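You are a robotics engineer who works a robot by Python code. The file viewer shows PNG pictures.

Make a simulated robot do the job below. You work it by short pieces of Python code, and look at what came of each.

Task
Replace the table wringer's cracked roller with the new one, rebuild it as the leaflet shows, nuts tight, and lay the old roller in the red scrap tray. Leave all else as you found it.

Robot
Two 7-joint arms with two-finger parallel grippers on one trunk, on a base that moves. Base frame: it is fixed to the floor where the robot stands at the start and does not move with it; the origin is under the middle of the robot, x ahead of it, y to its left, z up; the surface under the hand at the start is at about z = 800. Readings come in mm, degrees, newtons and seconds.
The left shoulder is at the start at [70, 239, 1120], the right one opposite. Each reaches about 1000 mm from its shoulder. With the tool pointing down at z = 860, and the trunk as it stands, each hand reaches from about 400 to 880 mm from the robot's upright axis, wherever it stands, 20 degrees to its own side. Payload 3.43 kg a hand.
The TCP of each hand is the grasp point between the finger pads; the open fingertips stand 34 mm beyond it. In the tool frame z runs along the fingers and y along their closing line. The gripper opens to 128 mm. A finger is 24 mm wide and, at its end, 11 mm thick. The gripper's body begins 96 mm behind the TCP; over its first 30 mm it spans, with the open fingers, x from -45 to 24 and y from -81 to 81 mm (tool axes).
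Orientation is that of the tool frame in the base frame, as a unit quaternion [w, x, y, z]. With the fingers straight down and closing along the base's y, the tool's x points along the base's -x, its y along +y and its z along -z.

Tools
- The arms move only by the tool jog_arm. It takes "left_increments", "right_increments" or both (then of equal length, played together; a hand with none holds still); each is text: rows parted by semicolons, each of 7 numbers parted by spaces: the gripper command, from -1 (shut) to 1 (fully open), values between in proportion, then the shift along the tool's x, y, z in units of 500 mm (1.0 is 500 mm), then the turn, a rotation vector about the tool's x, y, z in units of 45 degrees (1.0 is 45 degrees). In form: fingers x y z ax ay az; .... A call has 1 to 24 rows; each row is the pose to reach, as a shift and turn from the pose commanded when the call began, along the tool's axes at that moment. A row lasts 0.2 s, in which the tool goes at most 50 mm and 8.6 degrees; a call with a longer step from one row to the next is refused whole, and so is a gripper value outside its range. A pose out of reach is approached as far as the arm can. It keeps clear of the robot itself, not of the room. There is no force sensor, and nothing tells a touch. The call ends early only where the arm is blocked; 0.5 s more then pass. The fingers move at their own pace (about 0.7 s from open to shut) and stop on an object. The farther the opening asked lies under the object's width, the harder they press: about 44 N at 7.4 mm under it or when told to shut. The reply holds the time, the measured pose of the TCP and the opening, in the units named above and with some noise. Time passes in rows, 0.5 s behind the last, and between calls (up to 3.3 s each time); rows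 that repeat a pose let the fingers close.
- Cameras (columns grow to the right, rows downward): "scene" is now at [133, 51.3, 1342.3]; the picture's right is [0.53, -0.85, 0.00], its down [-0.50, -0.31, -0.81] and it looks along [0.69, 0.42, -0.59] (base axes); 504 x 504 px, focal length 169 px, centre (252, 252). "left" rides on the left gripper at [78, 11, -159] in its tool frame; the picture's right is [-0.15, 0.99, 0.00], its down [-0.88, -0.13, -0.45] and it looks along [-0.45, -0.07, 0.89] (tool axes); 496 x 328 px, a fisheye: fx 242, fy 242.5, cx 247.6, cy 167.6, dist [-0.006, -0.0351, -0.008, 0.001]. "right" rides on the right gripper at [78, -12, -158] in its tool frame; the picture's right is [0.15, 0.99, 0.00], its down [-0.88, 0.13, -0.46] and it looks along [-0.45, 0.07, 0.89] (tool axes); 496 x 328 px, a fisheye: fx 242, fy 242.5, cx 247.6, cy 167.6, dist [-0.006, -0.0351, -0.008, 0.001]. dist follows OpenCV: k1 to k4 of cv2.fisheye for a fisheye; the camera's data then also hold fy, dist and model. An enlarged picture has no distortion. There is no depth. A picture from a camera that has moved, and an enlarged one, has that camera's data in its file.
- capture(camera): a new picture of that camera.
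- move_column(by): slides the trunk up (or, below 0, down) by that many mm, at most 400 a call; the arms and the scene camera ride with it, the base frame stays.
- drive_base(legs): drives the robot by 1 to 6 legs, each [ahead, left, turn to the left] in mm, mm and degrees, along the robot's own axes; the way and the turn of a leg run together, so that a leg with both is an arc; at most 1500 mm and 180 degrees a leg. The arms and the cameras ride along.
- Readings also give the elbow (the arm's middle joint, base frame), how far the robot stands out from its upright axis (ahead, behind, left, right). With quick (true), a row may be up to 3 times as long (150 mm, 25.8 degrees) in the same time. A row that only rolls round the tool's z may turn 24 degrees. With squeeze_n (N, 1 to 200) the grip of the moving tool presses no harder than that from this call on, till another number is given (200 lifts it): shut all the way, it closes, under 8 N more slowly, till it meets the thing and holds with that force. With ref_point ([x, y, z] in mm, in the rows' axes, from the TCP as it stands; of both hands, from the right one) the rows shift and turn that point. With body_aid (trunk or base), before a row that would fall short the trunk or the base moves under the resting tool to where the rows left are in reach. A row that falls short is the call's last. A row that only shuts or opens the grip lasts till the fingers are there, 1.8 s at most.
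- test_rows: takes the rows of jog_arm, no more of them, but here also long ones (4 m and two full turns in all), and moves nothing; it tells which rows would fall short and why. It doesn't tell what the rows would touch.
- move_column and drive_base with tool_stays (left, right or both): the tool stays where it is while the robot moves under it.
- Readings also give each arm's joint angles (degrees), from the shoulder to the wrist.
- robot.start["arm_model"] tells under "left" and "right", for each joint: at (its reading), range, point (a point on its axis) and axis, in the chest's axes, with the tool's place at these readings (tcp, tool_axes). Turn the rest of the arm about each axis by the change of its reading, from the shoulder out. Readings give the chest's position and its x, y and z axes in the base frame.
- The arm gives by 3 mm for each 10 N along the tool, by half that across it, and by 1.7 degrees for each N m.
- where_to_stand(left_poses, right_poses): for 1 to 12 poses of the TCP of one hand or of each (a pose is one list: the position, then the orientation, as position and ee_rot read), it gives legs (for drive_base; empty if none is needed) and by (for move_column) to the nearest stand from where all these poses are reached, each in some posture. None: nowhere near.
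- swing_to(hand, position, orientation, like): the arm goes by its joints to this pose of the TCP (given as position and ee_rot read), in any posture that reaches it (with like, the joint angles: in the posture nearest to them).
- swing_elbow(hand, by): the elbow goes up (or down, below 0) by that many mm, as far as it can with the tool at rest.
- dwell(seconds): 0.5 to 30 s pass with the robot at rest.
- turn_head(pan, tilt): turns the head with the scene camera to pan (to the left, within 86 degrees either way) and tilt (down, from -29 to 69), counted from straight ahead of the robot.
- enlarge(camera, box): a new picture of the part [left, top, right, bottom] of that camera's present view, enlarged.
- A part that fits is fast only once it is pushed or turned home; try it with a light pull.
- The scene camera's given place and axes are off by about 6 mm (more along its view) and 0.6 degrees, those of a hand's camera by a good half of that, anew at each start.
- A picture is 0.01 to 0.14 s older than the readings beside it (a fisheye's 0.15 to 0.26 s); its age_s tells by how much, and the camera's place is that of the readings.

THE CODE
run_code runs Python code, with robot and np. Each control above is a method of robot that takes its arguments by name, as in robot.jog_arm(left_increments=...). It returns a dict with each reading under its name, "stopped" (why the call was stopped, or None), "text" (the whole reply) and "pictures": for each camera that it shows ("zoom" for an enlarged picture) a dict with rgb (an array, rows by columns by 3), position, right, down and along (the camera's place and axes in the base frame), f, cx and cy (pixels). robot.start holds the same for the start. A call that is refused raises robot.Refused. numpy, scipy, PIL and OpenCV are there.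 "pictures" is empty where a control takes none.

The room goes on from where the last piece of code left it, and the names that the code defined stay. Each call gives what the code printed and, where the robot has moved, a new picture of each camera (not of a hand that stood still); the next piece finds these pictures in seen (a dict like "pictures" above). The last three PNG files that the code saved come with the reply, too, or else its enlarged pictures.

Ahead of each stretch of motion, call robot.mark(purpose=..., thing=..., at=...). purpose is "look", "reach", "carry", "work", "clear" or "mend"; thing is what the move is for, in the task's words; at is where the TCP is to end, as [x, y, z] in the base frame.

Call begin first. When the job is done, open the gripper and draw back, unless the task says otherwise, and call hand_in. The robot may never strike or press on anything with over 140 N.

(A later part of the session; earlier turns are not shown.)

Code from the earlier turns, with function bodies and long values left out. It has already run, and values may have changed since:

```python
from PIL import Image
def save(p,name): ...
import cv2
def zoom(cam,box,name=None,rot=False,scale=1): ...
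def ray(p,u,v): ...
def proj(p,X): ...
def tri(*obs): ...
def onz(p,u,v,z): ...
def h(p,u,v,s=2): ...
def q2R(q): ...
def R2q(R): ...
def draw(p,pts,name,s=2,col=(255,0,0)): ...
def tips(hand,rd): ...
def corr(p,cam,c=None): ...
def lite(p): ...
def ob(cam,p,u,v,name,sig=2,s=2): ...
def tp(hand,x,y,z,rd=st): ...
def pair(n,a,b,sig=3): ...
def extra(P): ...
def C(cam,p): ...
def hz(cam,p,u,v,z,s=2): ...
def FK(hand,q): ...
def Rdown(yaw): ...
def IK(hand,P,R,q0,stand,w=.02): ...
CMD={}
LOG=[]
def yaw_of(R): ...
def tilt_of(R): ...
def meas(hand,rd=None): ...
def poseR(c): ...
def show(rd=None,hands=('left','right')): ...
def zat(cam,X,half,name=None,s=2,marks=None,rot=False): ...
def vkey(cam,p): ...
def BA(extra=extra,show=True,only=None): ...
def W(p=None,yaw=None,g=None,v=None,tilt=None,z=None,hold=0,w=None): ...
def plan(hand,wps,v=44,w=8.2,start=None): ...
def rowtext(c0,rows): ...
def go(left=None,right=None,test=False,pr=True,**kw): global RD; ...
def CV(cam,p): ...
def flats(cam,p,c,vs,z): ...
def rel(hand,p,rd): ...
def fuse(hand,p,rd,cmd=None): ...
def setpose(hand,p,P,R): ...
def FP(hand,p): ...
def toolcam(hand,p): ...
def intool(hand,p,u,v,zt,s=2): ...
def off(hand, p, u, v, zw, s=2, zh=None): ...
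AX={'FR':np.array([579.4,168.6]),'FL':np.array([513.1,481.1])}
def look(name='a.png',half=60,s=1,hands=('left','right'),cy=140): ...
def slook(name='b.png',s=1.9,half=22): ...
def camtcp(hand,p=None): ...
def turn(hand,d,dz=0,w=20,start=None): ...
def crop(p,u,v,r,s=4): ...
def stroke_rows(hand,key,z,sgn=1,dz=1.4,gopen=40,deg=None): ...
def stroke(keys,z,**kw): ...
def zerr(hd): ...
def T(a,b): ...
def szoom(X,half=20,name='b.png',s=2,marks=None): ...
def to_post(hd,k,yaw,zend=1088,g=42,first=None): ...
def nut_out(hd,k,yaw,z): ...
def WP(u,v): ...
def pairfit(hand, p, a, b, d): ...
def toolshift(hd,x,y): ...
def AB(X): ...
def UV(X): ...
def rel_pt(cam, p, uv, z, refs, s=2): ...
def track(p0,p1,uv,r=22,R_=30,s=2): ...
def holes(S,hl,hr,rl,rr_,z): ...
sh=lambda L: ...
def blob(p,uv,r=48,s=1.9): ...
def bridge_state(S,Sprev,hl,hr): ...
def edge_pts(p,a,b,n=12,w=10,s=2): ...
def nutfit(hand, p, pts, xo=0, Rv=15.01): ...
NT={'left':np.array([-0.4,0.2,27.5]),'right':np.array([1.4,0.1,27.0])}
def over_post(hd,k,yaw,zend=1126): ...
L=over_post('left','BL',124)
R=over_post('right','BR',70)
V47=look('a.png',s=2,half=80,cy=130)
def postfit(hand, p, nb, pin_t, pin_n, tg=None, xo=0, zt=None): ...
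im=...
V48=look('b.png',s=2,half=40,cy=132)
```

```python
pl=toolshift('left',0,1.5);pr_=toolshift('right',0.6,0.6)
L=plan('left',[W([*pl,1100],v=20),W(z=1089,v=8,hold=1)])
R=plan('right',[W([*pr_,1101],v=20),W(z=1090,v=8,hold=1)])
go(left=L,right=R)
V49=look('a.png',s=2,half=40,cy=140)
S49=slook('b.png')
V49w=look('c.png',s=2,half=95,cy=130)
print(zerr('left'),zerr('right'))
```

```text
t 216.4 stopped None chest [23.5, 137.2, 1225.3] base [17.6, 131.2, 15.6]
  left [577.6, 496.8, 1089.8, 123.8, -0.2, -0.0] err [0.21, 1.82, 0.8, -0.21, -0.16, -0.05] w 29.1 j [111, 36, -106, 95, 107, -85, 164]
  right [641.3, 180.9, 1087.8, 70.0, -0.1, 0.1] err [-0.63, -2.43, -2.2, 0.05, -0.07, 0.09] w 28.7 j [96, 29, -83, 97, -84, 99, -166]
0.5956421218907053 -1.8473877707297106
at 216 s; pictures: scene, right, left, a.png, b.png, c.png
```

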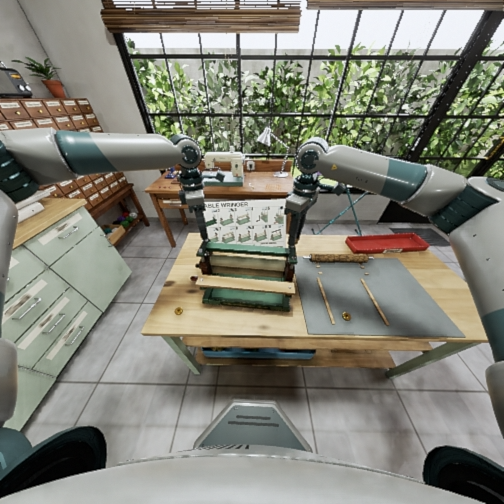

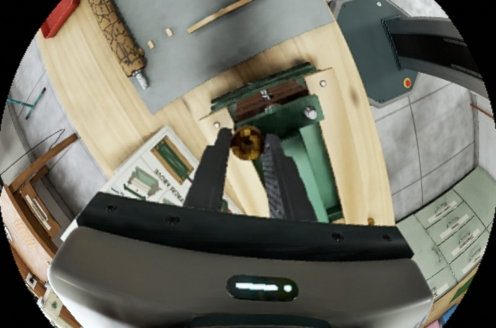

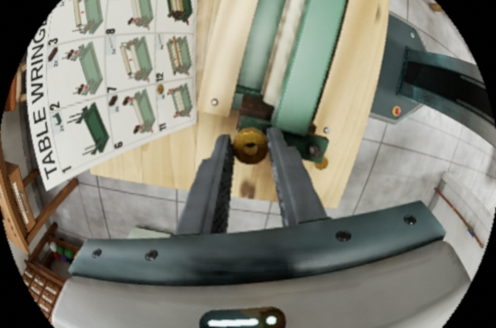

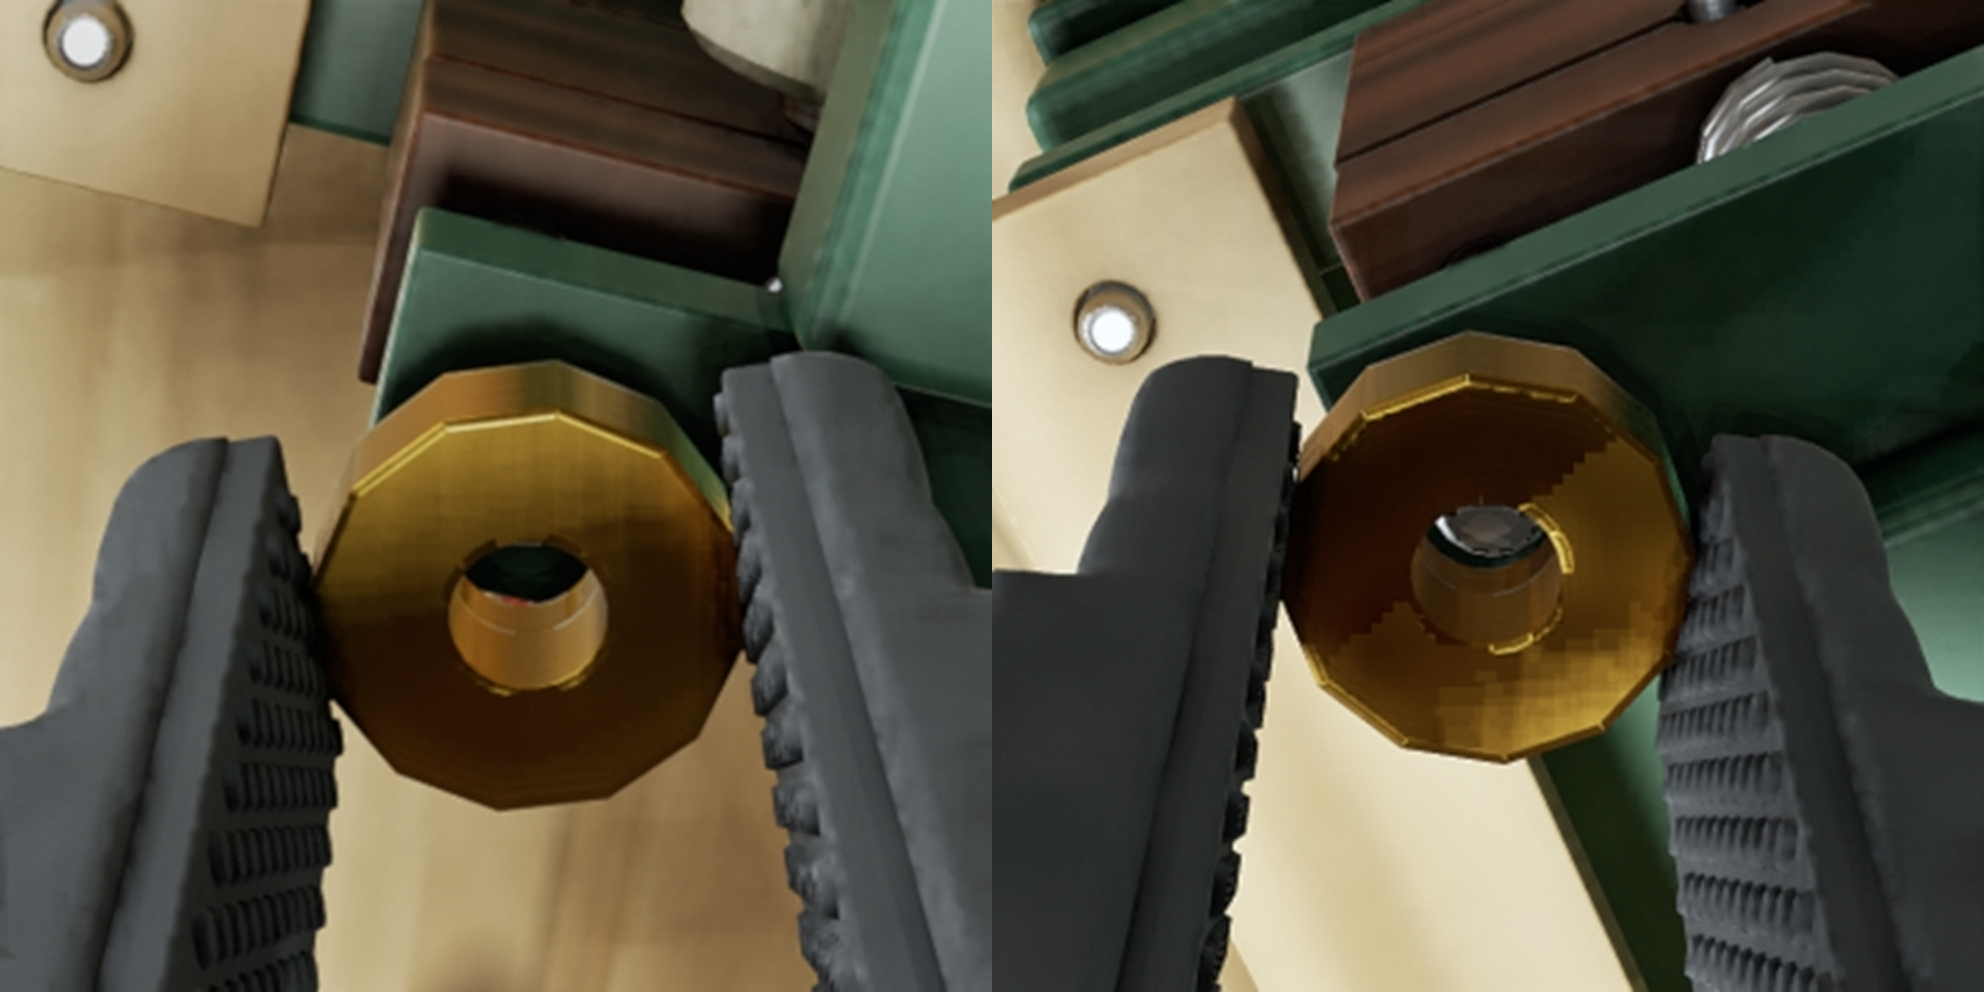

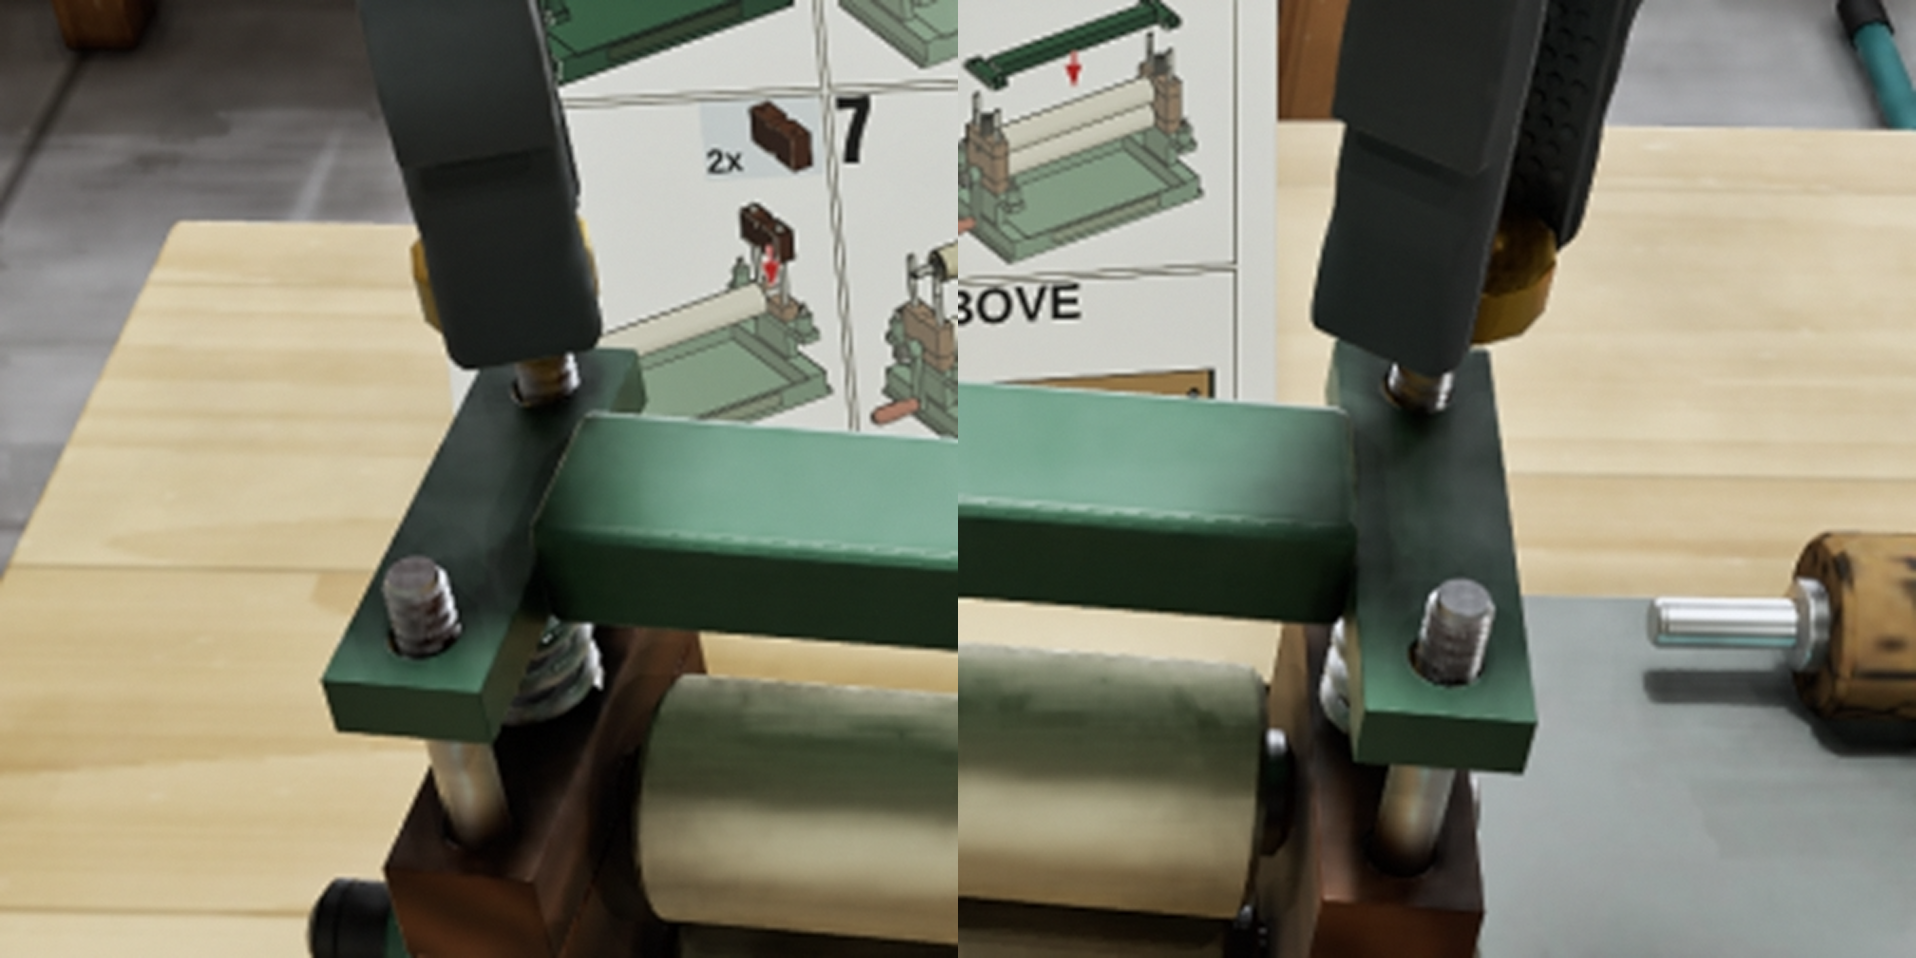

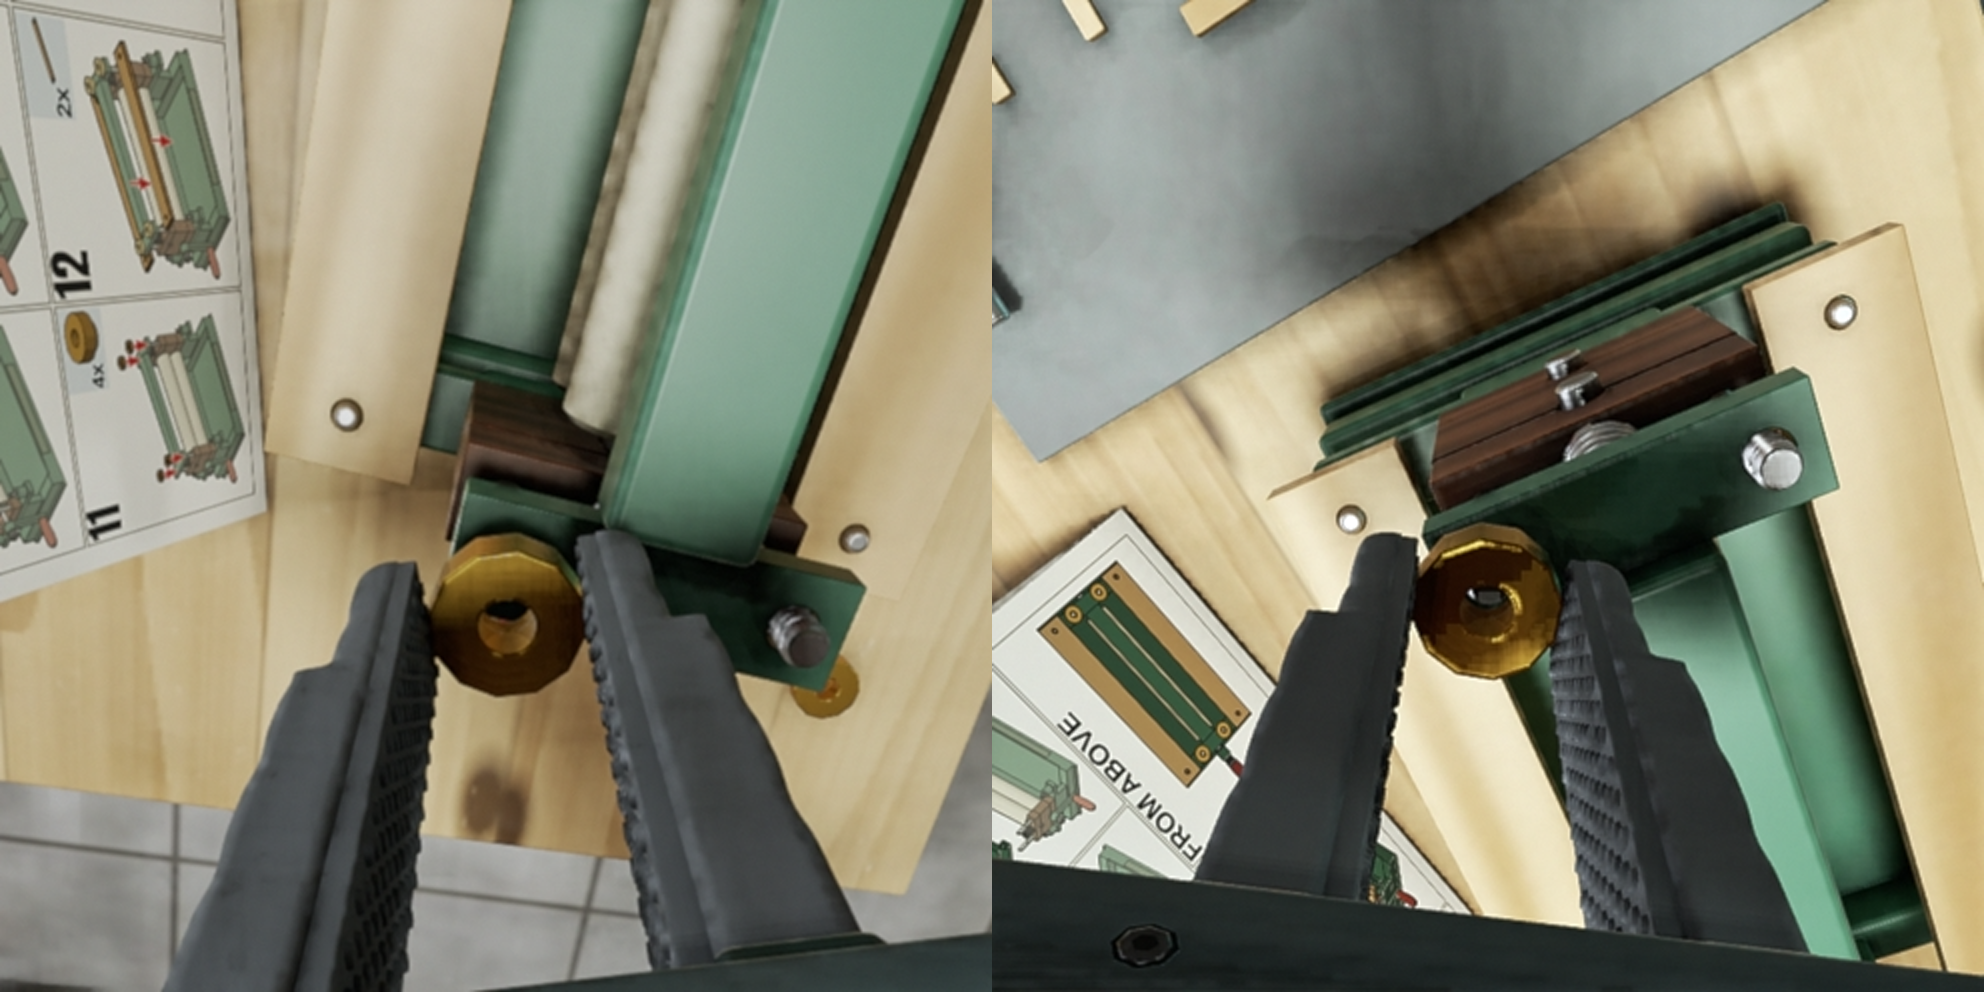

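```python
print(postfit('left',V49w['left'],(803,646),(347,415),(855,539)))
print(postfit('right',V49w['right'],(1779,467),(1351,521),(1841,312),xo=992))
def holepic(name='a.png',hands=('left','right'),gam=0.55):
    o={};ims=[]
    for hd,c in(('left',(251,146)),('right',(247,144))):
        if hd not in hands: continue
        o[hd]=zoom(hd,[c[0]-12,c[1]-12,c[0]+12,c[1]+12])
        im=cv2.resize(o[hd]['rgb'],None,fx=2,fy=2,interpolation=cv2.INTER_CUBIC)
        ims.append((255*(im/255.)**gam).astype(np.uint8))
    Image.fromarray(np.hstack(ims)).save(name);return o
H1=holepic()
print(H1['left']['rgb'].shape)
```

```text
{'zt': np.float64(46.1), 'pinsep': np.float64(153.9), 'via_nb': array([ 2.52, -0.93]), 'via_pins': array([ 1.91, -0.15]), 'head': np.float64(11.68)}
{'zt': np.float64(45.5), 'pinsep': np.float64(154.36), 'via_nb': array([-0.16, -0.13]), 'via_pins': array([-0.18,  0.35]), 'head': np.float64(11.75)}
(496, 496, 3)
at 216 s; pictures: a.png
```

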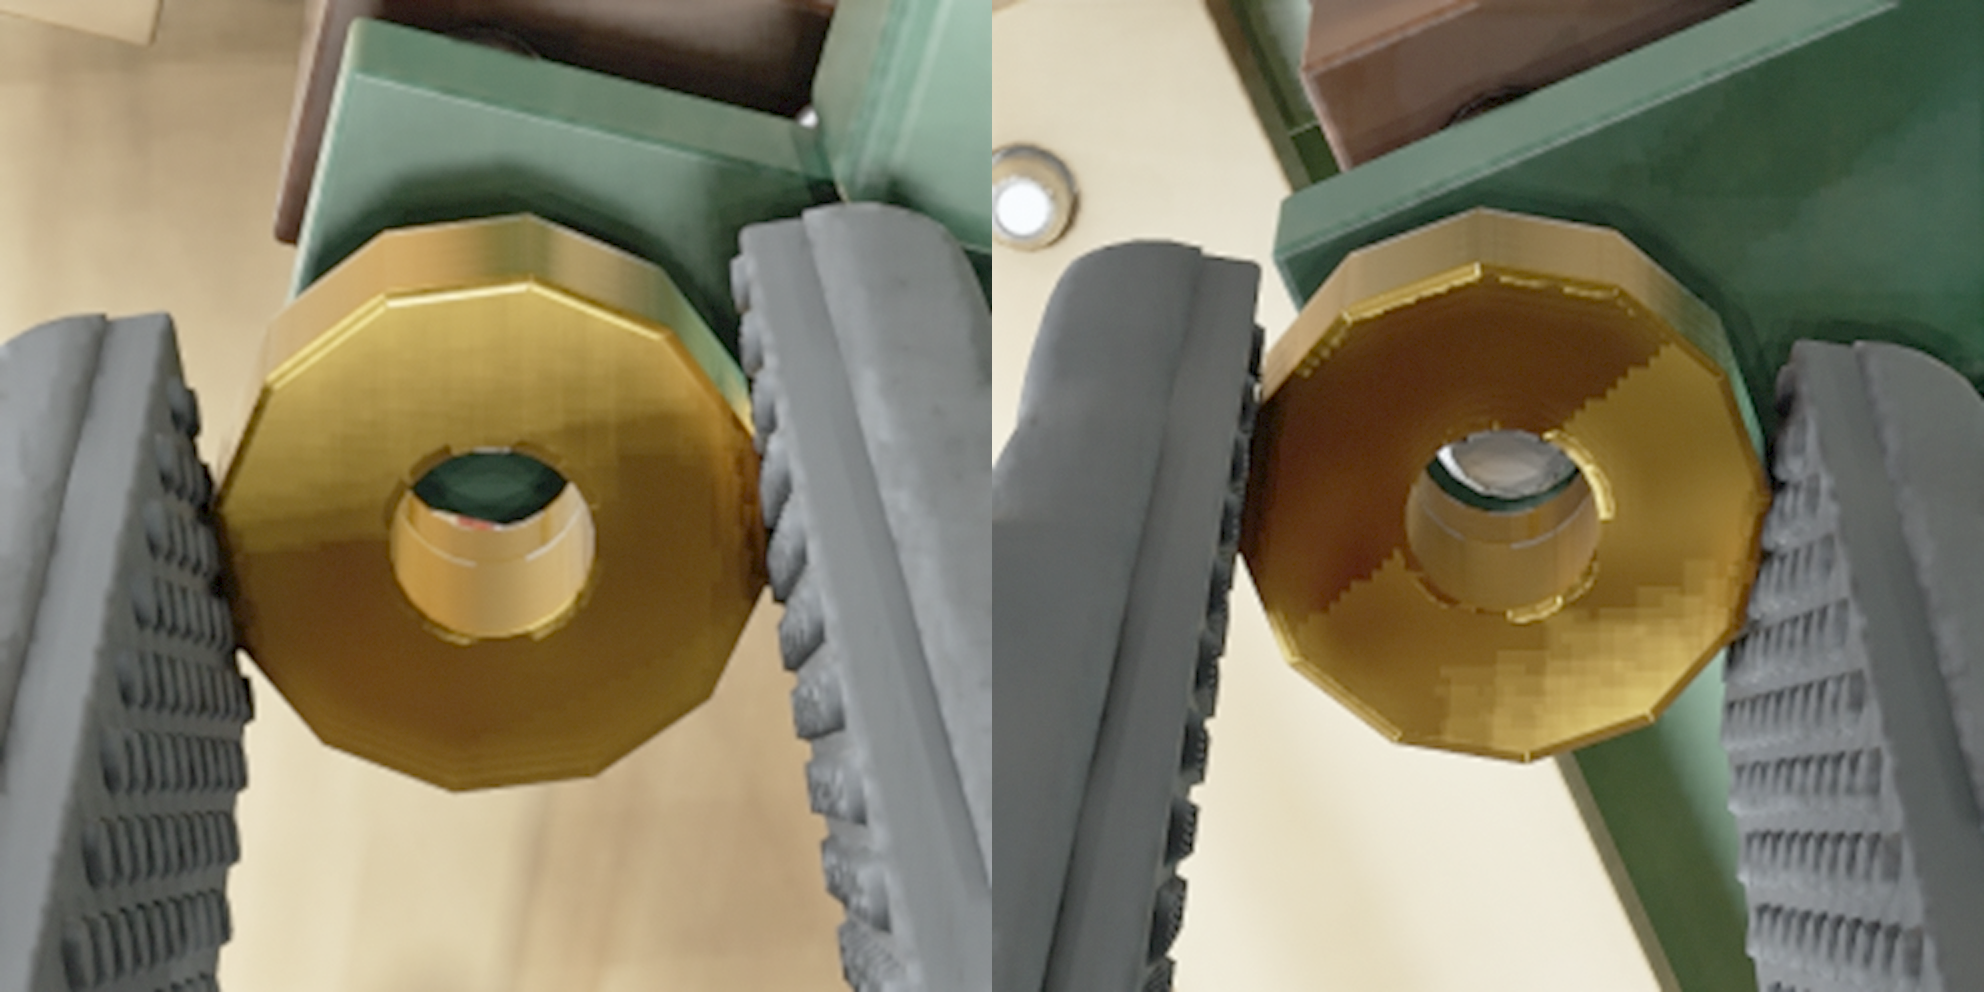

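```python
pl=toolshift('left',2.3,0.3);pr_=toolshift('right',-1.3,0.2)
L=plan('left',[W([*pl,1088.2],v=4),W(z=1085.5,v=3,hold=1)])
R=plan('right',[W([*pr_,1089.5],v=4),W(z=1087.3,v=3,hold=1)])
go(left=L,right=R)
H2=holepic('a.png')
V50w=look('c.png',s=2,half=95,cy=130)
print(zerr('left'),zerr('right'))
```

```text
t 217.5 stopped None chest [23.4, 137.1, 1225.3] base [17.6, 131.2, 15.6]
  left [576.7, 493.9, 1086.0, 123.8, -0.2, -0.0] err [-1.73, 1.0, 0.5, -0.21, -0.16, -0.05] w 29.1 j [111, 35, -106, 95, 106, -84, 165]
  right [640.7, 182.1, 1087.7, 70.0, -0.1, 0.1] err [-1.49, -2.52, 0.4, 0.05, -0.07, 0.09] w 28.7 j [96, 28, -83, 96, -84, 99, -166]
0.7494082769651413 0.34830039278904223
at 218 s; pictures: scene, left, a.png, c.png
```

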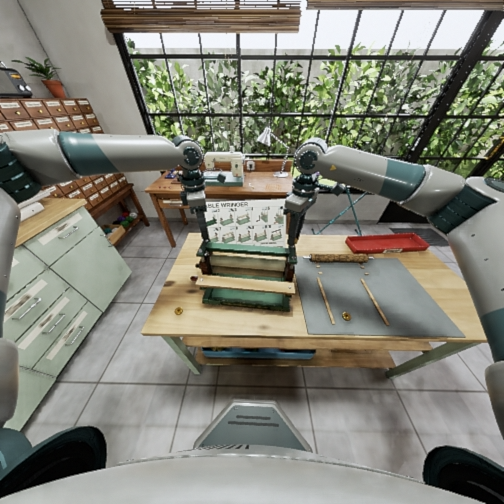

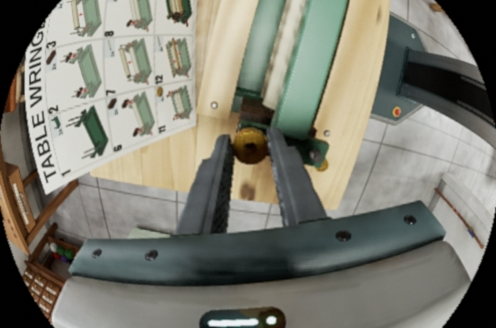

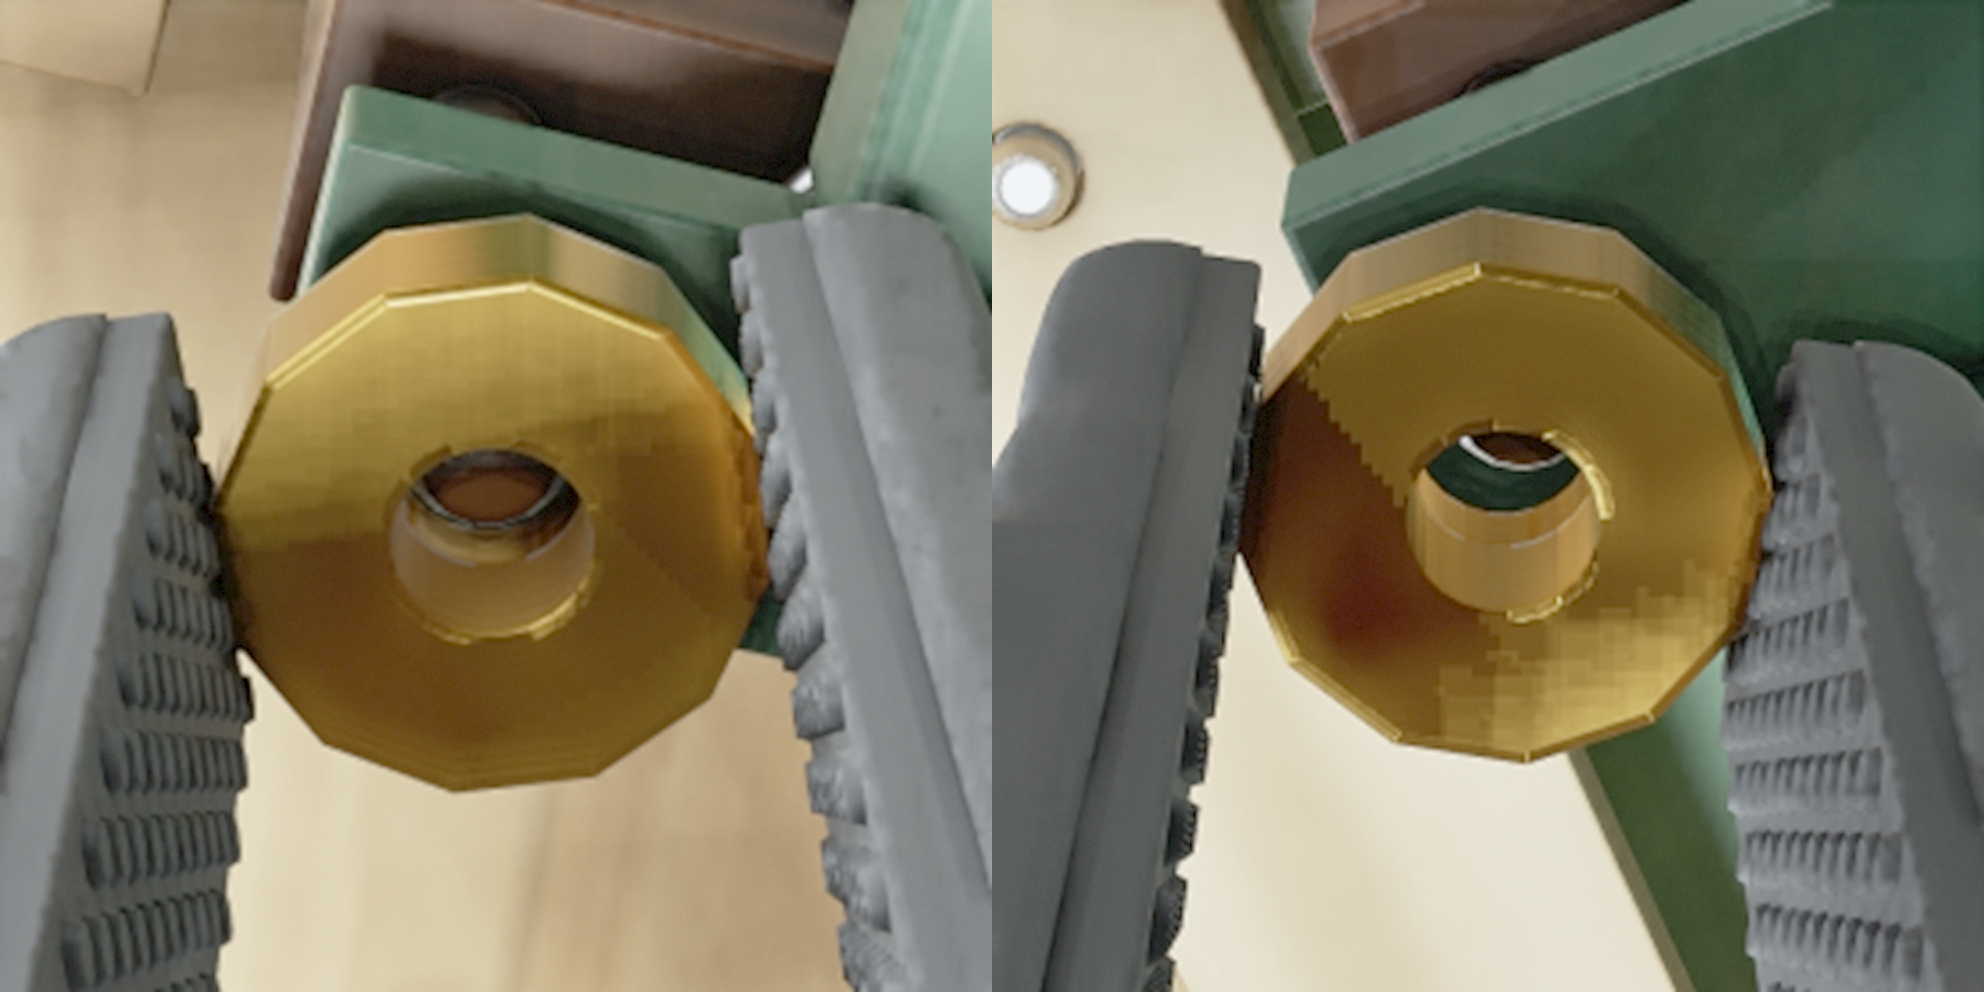

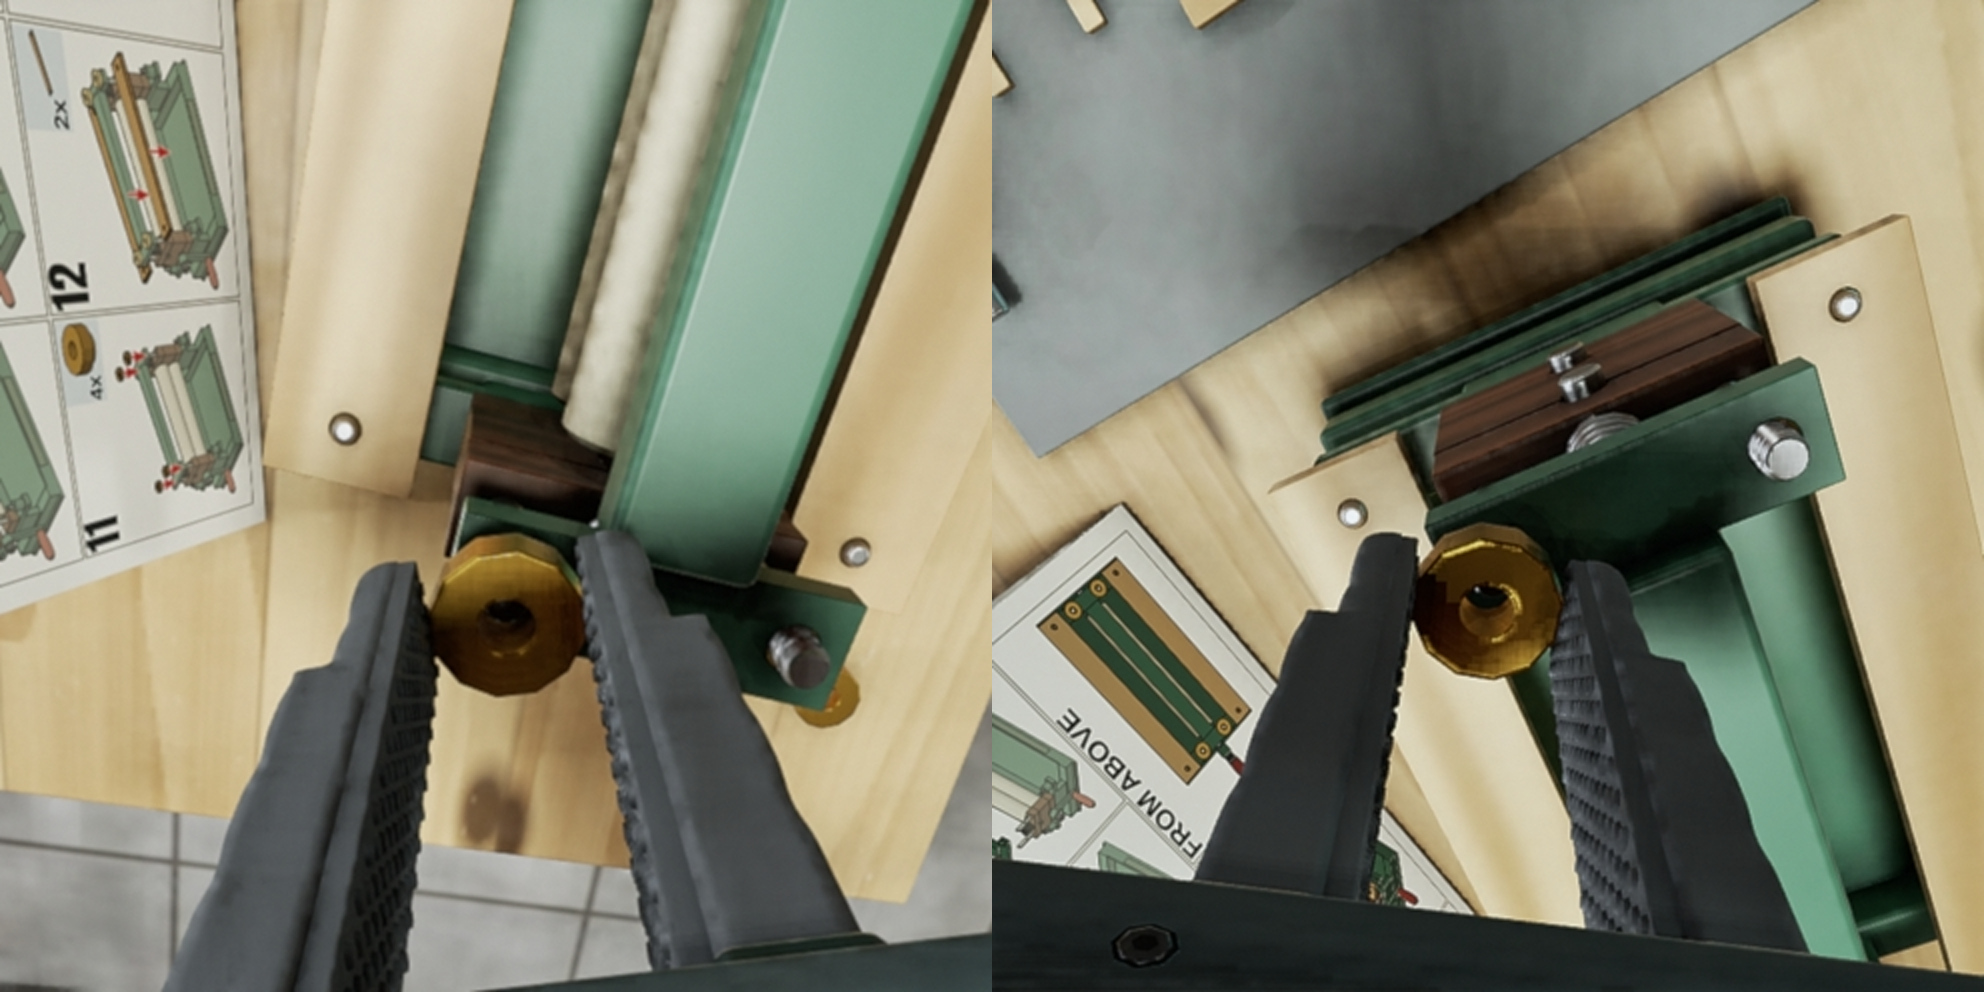

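```python
pl=toolshift('left',-0.3,0);pr_=toolshift('right',0.5,0.4)
L=plan('left',[W([*pl,1083.5],v=3),W(z=1077.8,v=3,hold=1)])
R=plan('right',[W([*pr_,1084.5],v=3),W(z=1077.8,v=3.4,hold=1)])
go(left=L,right=R)
H3=holepic('a.png')
S51=slook('b.png')
print(zerr('left'),zerr('right'))
```

```text
t 218.6 stopped None chest [21.3, 137.0, 1225.5] base [17.6, 131.3, 15.6]
  left [578.6, 493.6, 1080.7, 123.8, -0.2, -0.0] err [0.34, 0.45, 2.9, -0.21, -0.16, -0.05] w 29.1 j [110, 35, -106, 95, 106, -84, 165]
  right [641.4, 183.0, 1077.7, 70.0, 0.0, 0.0] err [-0.24, -1.29, -0.1, 0.05, 0.0, 0.0] w 28.7 j [95, 29, -84, 97, -84, 98, -166]
2.9796379125159547 -0.19328709053365856
at 219 s; pictures: scene, right, left, a.png, b.png
```

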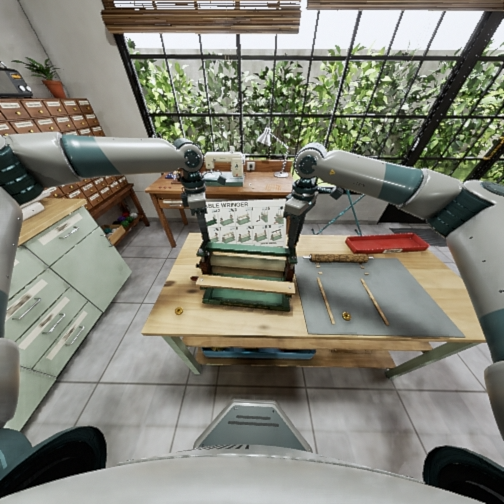

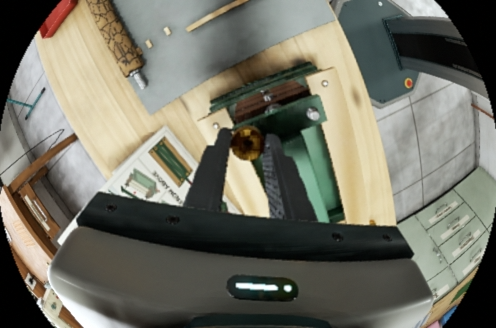

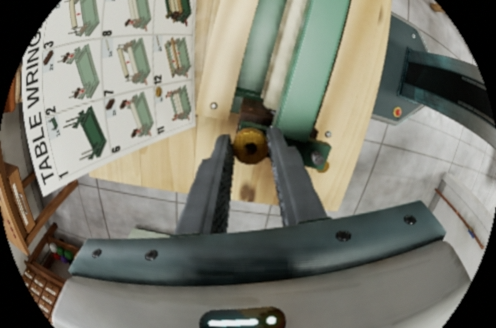

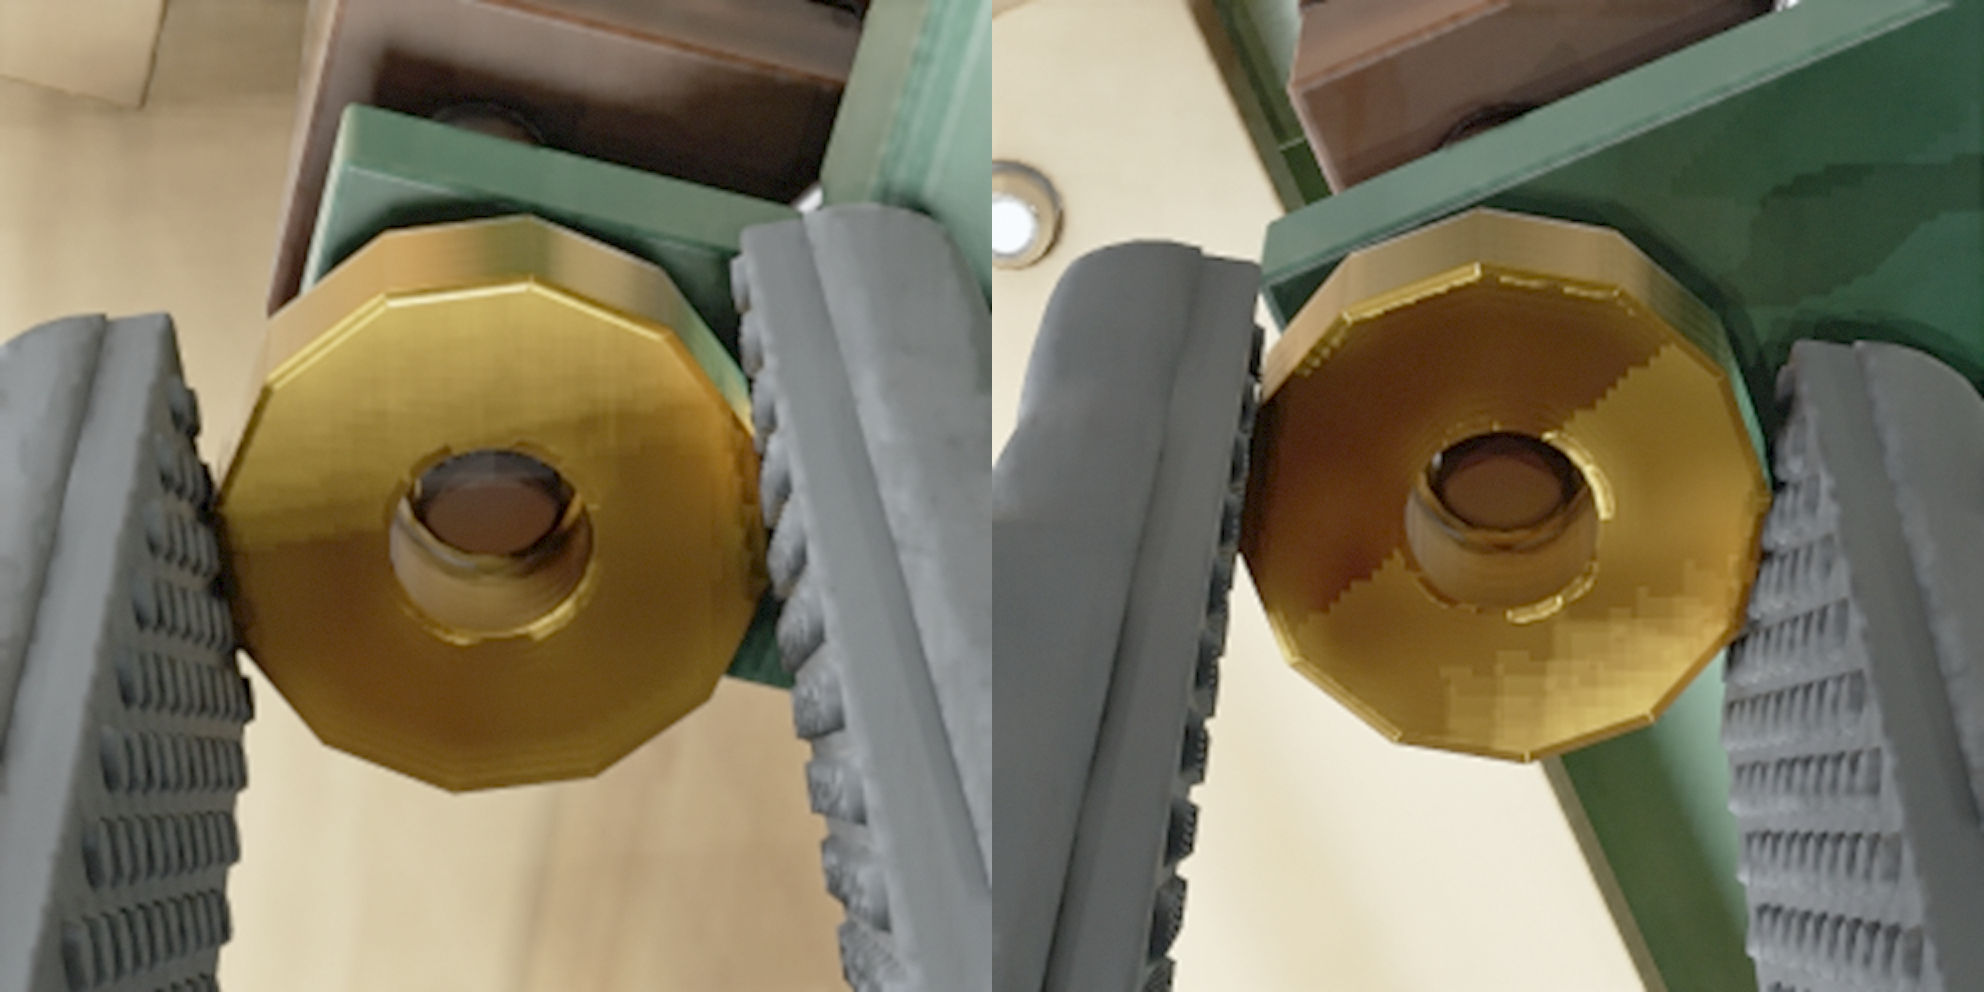

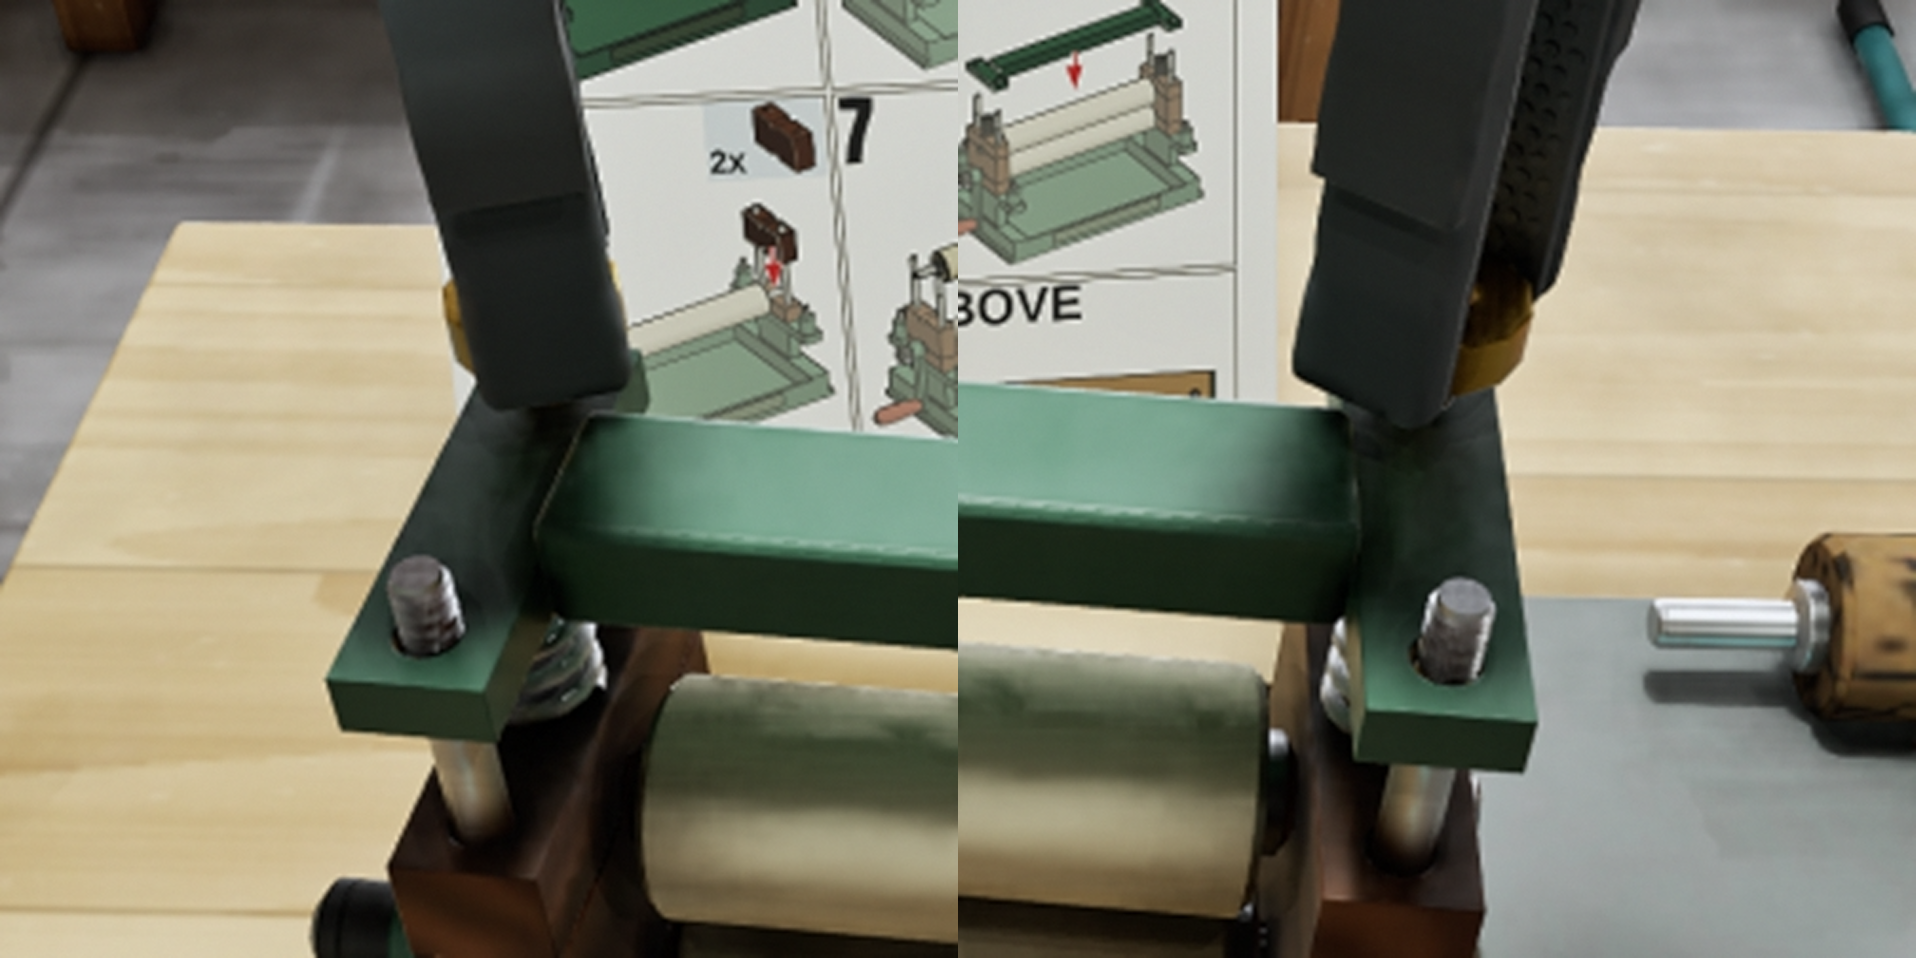

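```python
for i,(c,r) in enumerate(LOG):
    if any(k in c and 1070<c[k][2]<1088 for k in('left','right')) and r['clock']<120:
        s=''
        for k in('left','right'):
            m=meas(k,r);s+=f" | {k[0]} cmd {np.round(c[k][:4],1).tolist()} m {np.round(m[:3]-c[k][:3],1).tolist()} dy {((m[3]-c[k][3]+180)%360-180):.1f} w {r[k+'_grip_width']}"
        print(i,r['clock'],s)
```

```text
2 18.9  | l cmd [513.1, 481.1, 1074.5, -213.3] m [-0.1, 1.8, 0.1] dy 0.2 w 28.8 | r cmd [579.4, 168.6, 1074.3, -243.3] m [0.2, -1.3, 2.1] dy -0.0 w 27.6
3 21.5  | l cmd [513.1, 481.1, 1075.0, -63.3] m [4.1, -4.6, 1.7] dy 0.1 w 26.8 | r cmd [579.4, 168.6, 1074.8, -93.3] m [-2.3, 1.0, 1.7] dy -0.3 w 27.0
4 23.0  | l cmd [513.1, 481.1, 1077.3, -63.3] m [-0.2, 2.6, -1.1] dy 0.1 w 26.7 | r cmd [579.4, 168.6, 1074.8, -93.3] m [-2.3, 1.1, 1.6] dy -0.2 w 27.0
5 25.5  | l cmd [513.1, 481.1, 1078.1, 101.7] m [1.4, 0.9, -0.5] dy 0.2 w 26.7 | r cmd [579.4, 168.6, 1077.3, 66.7] m [-2.0, -0.9, 0.7] dy -0.1 w 27.0
6 29.7  | l cmd [513.1, 481.1, 1077.8, -216.0] m [0.4, 1.6, 0.4] dy -0.2 w 26.8 | r cmd [579.4, 168.6, 1077.5, -255.0] m [-1.2, -0.4, -0.6] dy -0.1 w 27.6
7 33.4  | l cmd [513.1, 481.1, 1080.3, 114.0] m [-0.1, 1.6, 0.1] dy 0.2 w 26.7 | r cmd [579.4, 168.6, 1080.0, 75.0] m [-1.4, -0.8, -2.0] dy -0.2 w 26.8
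8 37.8  | l cmd [513.1, 481.1, 1077.8, -216.0] m [1.9, 1.7, -0.9] dy -0.2 w 28.4 | r cmd [579.4, 168.6, 1077.5, -255.0] m [-1.6, 0.3, -0.9] dy 0.0 w 28.4
9 41.5  | l cmd [513.1, 481.1, 1082.3, 114.0] m [0.3, 1.5, -4.1] dy 0.3 w 28.4 | r cmd [579.4, 168.6, 1082.0, 75.0] m [-0.3, 0.9, -3.8] dy 0.2 w 28.4
10 45.9  | l cmd [513.1, 481.1, 1078.3, -216.0] m [0.0, 0.6, -1.2] dy -0.0 w 28.4 | r cmd [579.4, 168.6, 1078.0, -255.0] m [-0.5, -1.3, -0.6] dy -0.3 w 28.8
11 49.6  | l cmd [513.1, 481.1, 1083.3, 114.0] m [-0.2, 0.8, -4.9] dy -0.1 w 28.6 | r cmd [579.4, 168.6, 1083.0, 75.0] m [-1.4, -2.6, -3.4] dy 0.2 w 28.8
12 54.1  | l cmd [513.1, 481.1, 1079.3, -216.0] m [-0.4, 0.8, -1.1] dy -0.1 w 26.7 | r cmd [579.4, 168.6, 1079.0, -255.0] m [-1.8, -1.2, 0.7] dy -0.2 w 26.8
13 57.7  | l cmd [513.1, 481.1, 1084.3, 114.0] m [0.4, 0.7, 0.6] dy 0.3 w 26.6 | r cmd [579.4, 168.6, 1084.0, 75.0] m [-1.7, -2.2, -0.3] dy 0.0 w 26.8
17 68.4  | l cmd [578.2, 496.0, 1077.3, -213.3] m [-1.1, -1.0, -0.9] dy -0.2 w 28.8 | r cmd [642.1, 182.4, 1077.3, -243.3] m [-0.1, -3.4, -2.2] dy -0.0 w 27.4
18 72.8  | l cmd [578.2, 496.0, 1079.8, 124.0] m [-2.0, -1.2, -1.0] dy -0.3 w 28.8 | r cmd [642.1, 182.4, 1079.8, 72.0] m [-1.5, -2.3, -1.6] dy 0.3 w 26.5
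19 77.1  | l cmd [578.2, 496.0, 1078.8, -206.0] m [-0.8, -1.9, -1.2] dy -0.2 w 27.4 | r cmd [642.1, 182.4, 1078.5, -260.0] m [-1.8, -1.6, 1.6] dy -0.2 w 28.5
20 80.8  | l cmd [578.2, 496.0, 1080.8, 124.0] m [-1.6, -1.5, -0.5] dy 0.1 w 27.0 | r cmd [642.1, 182.4, 1080.5, 70.0] m [-0.4, -1.6, -0.8] dy 0.4 w 28.5
21 85.2  | l cmd [578.2, 496.0, 1079.3, -206.0] m [-0.8, -0.3, -0.1] dy -0.2 w 28.2 | r cmd [642.1, 182.4, 1079.0, -260.0] m [-0.7, -0.0, 0.7] dy -0.0 w 28.0
22 89.0  | l cmd [578.2, 496.0, 1081.3, 124.0] m [-2.7, -1.2, -0.5] dy -0.4 w 28.1 | r cmd [642.1, 182.4, 1081.0, 70.0] m [-0.8, -1.2, -1.1] dy 0.0 w 28.0
23 93.3  | l cmd [578.2, 496.0, 1079.8, -206.0] m [-1.1, -1.8, 0.4] dy -0.4 w 28.6 | r cmd [642.1, 182.4, 1079.5, -260.0] m [-0.6, -1.7, -0.6] dy -0.0 w 27.0
24 97.1  | l cmd [578.2, 496.0, 1084.8, 124.0] m [-0.9, -3.1, -3.0] dy -0.2 w 28.5 | r cmd [642.1, 182.4, 1084.5, 70.0] m [-2.5, -0.6, -2.9] dy -0.0 w 27.0
25 101.4  | l cmd [578.2, 496.0, 1080.3, -206.0] m [-0.3, -0.0, 0.5] dy -0.2 w 27.0 | r cmd [642.1, 182.4, 1080.0, -260.0] m [-1.6, -3.7, -0.2] dy -0.3 w 28.5
26 105.2  | l cmd [578.2, 496.0, 1085.3, 124.0] m [-0.6, -1.4, 0.8] dy 0.1 w 27.0 | r cmd [642.1, 182.4, 1085.0, 70.0] m [-1.0, -1.8, 0.2] dy 0.2 w 28.5
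at 219 s; pictures: none, as the robot has not moved
```

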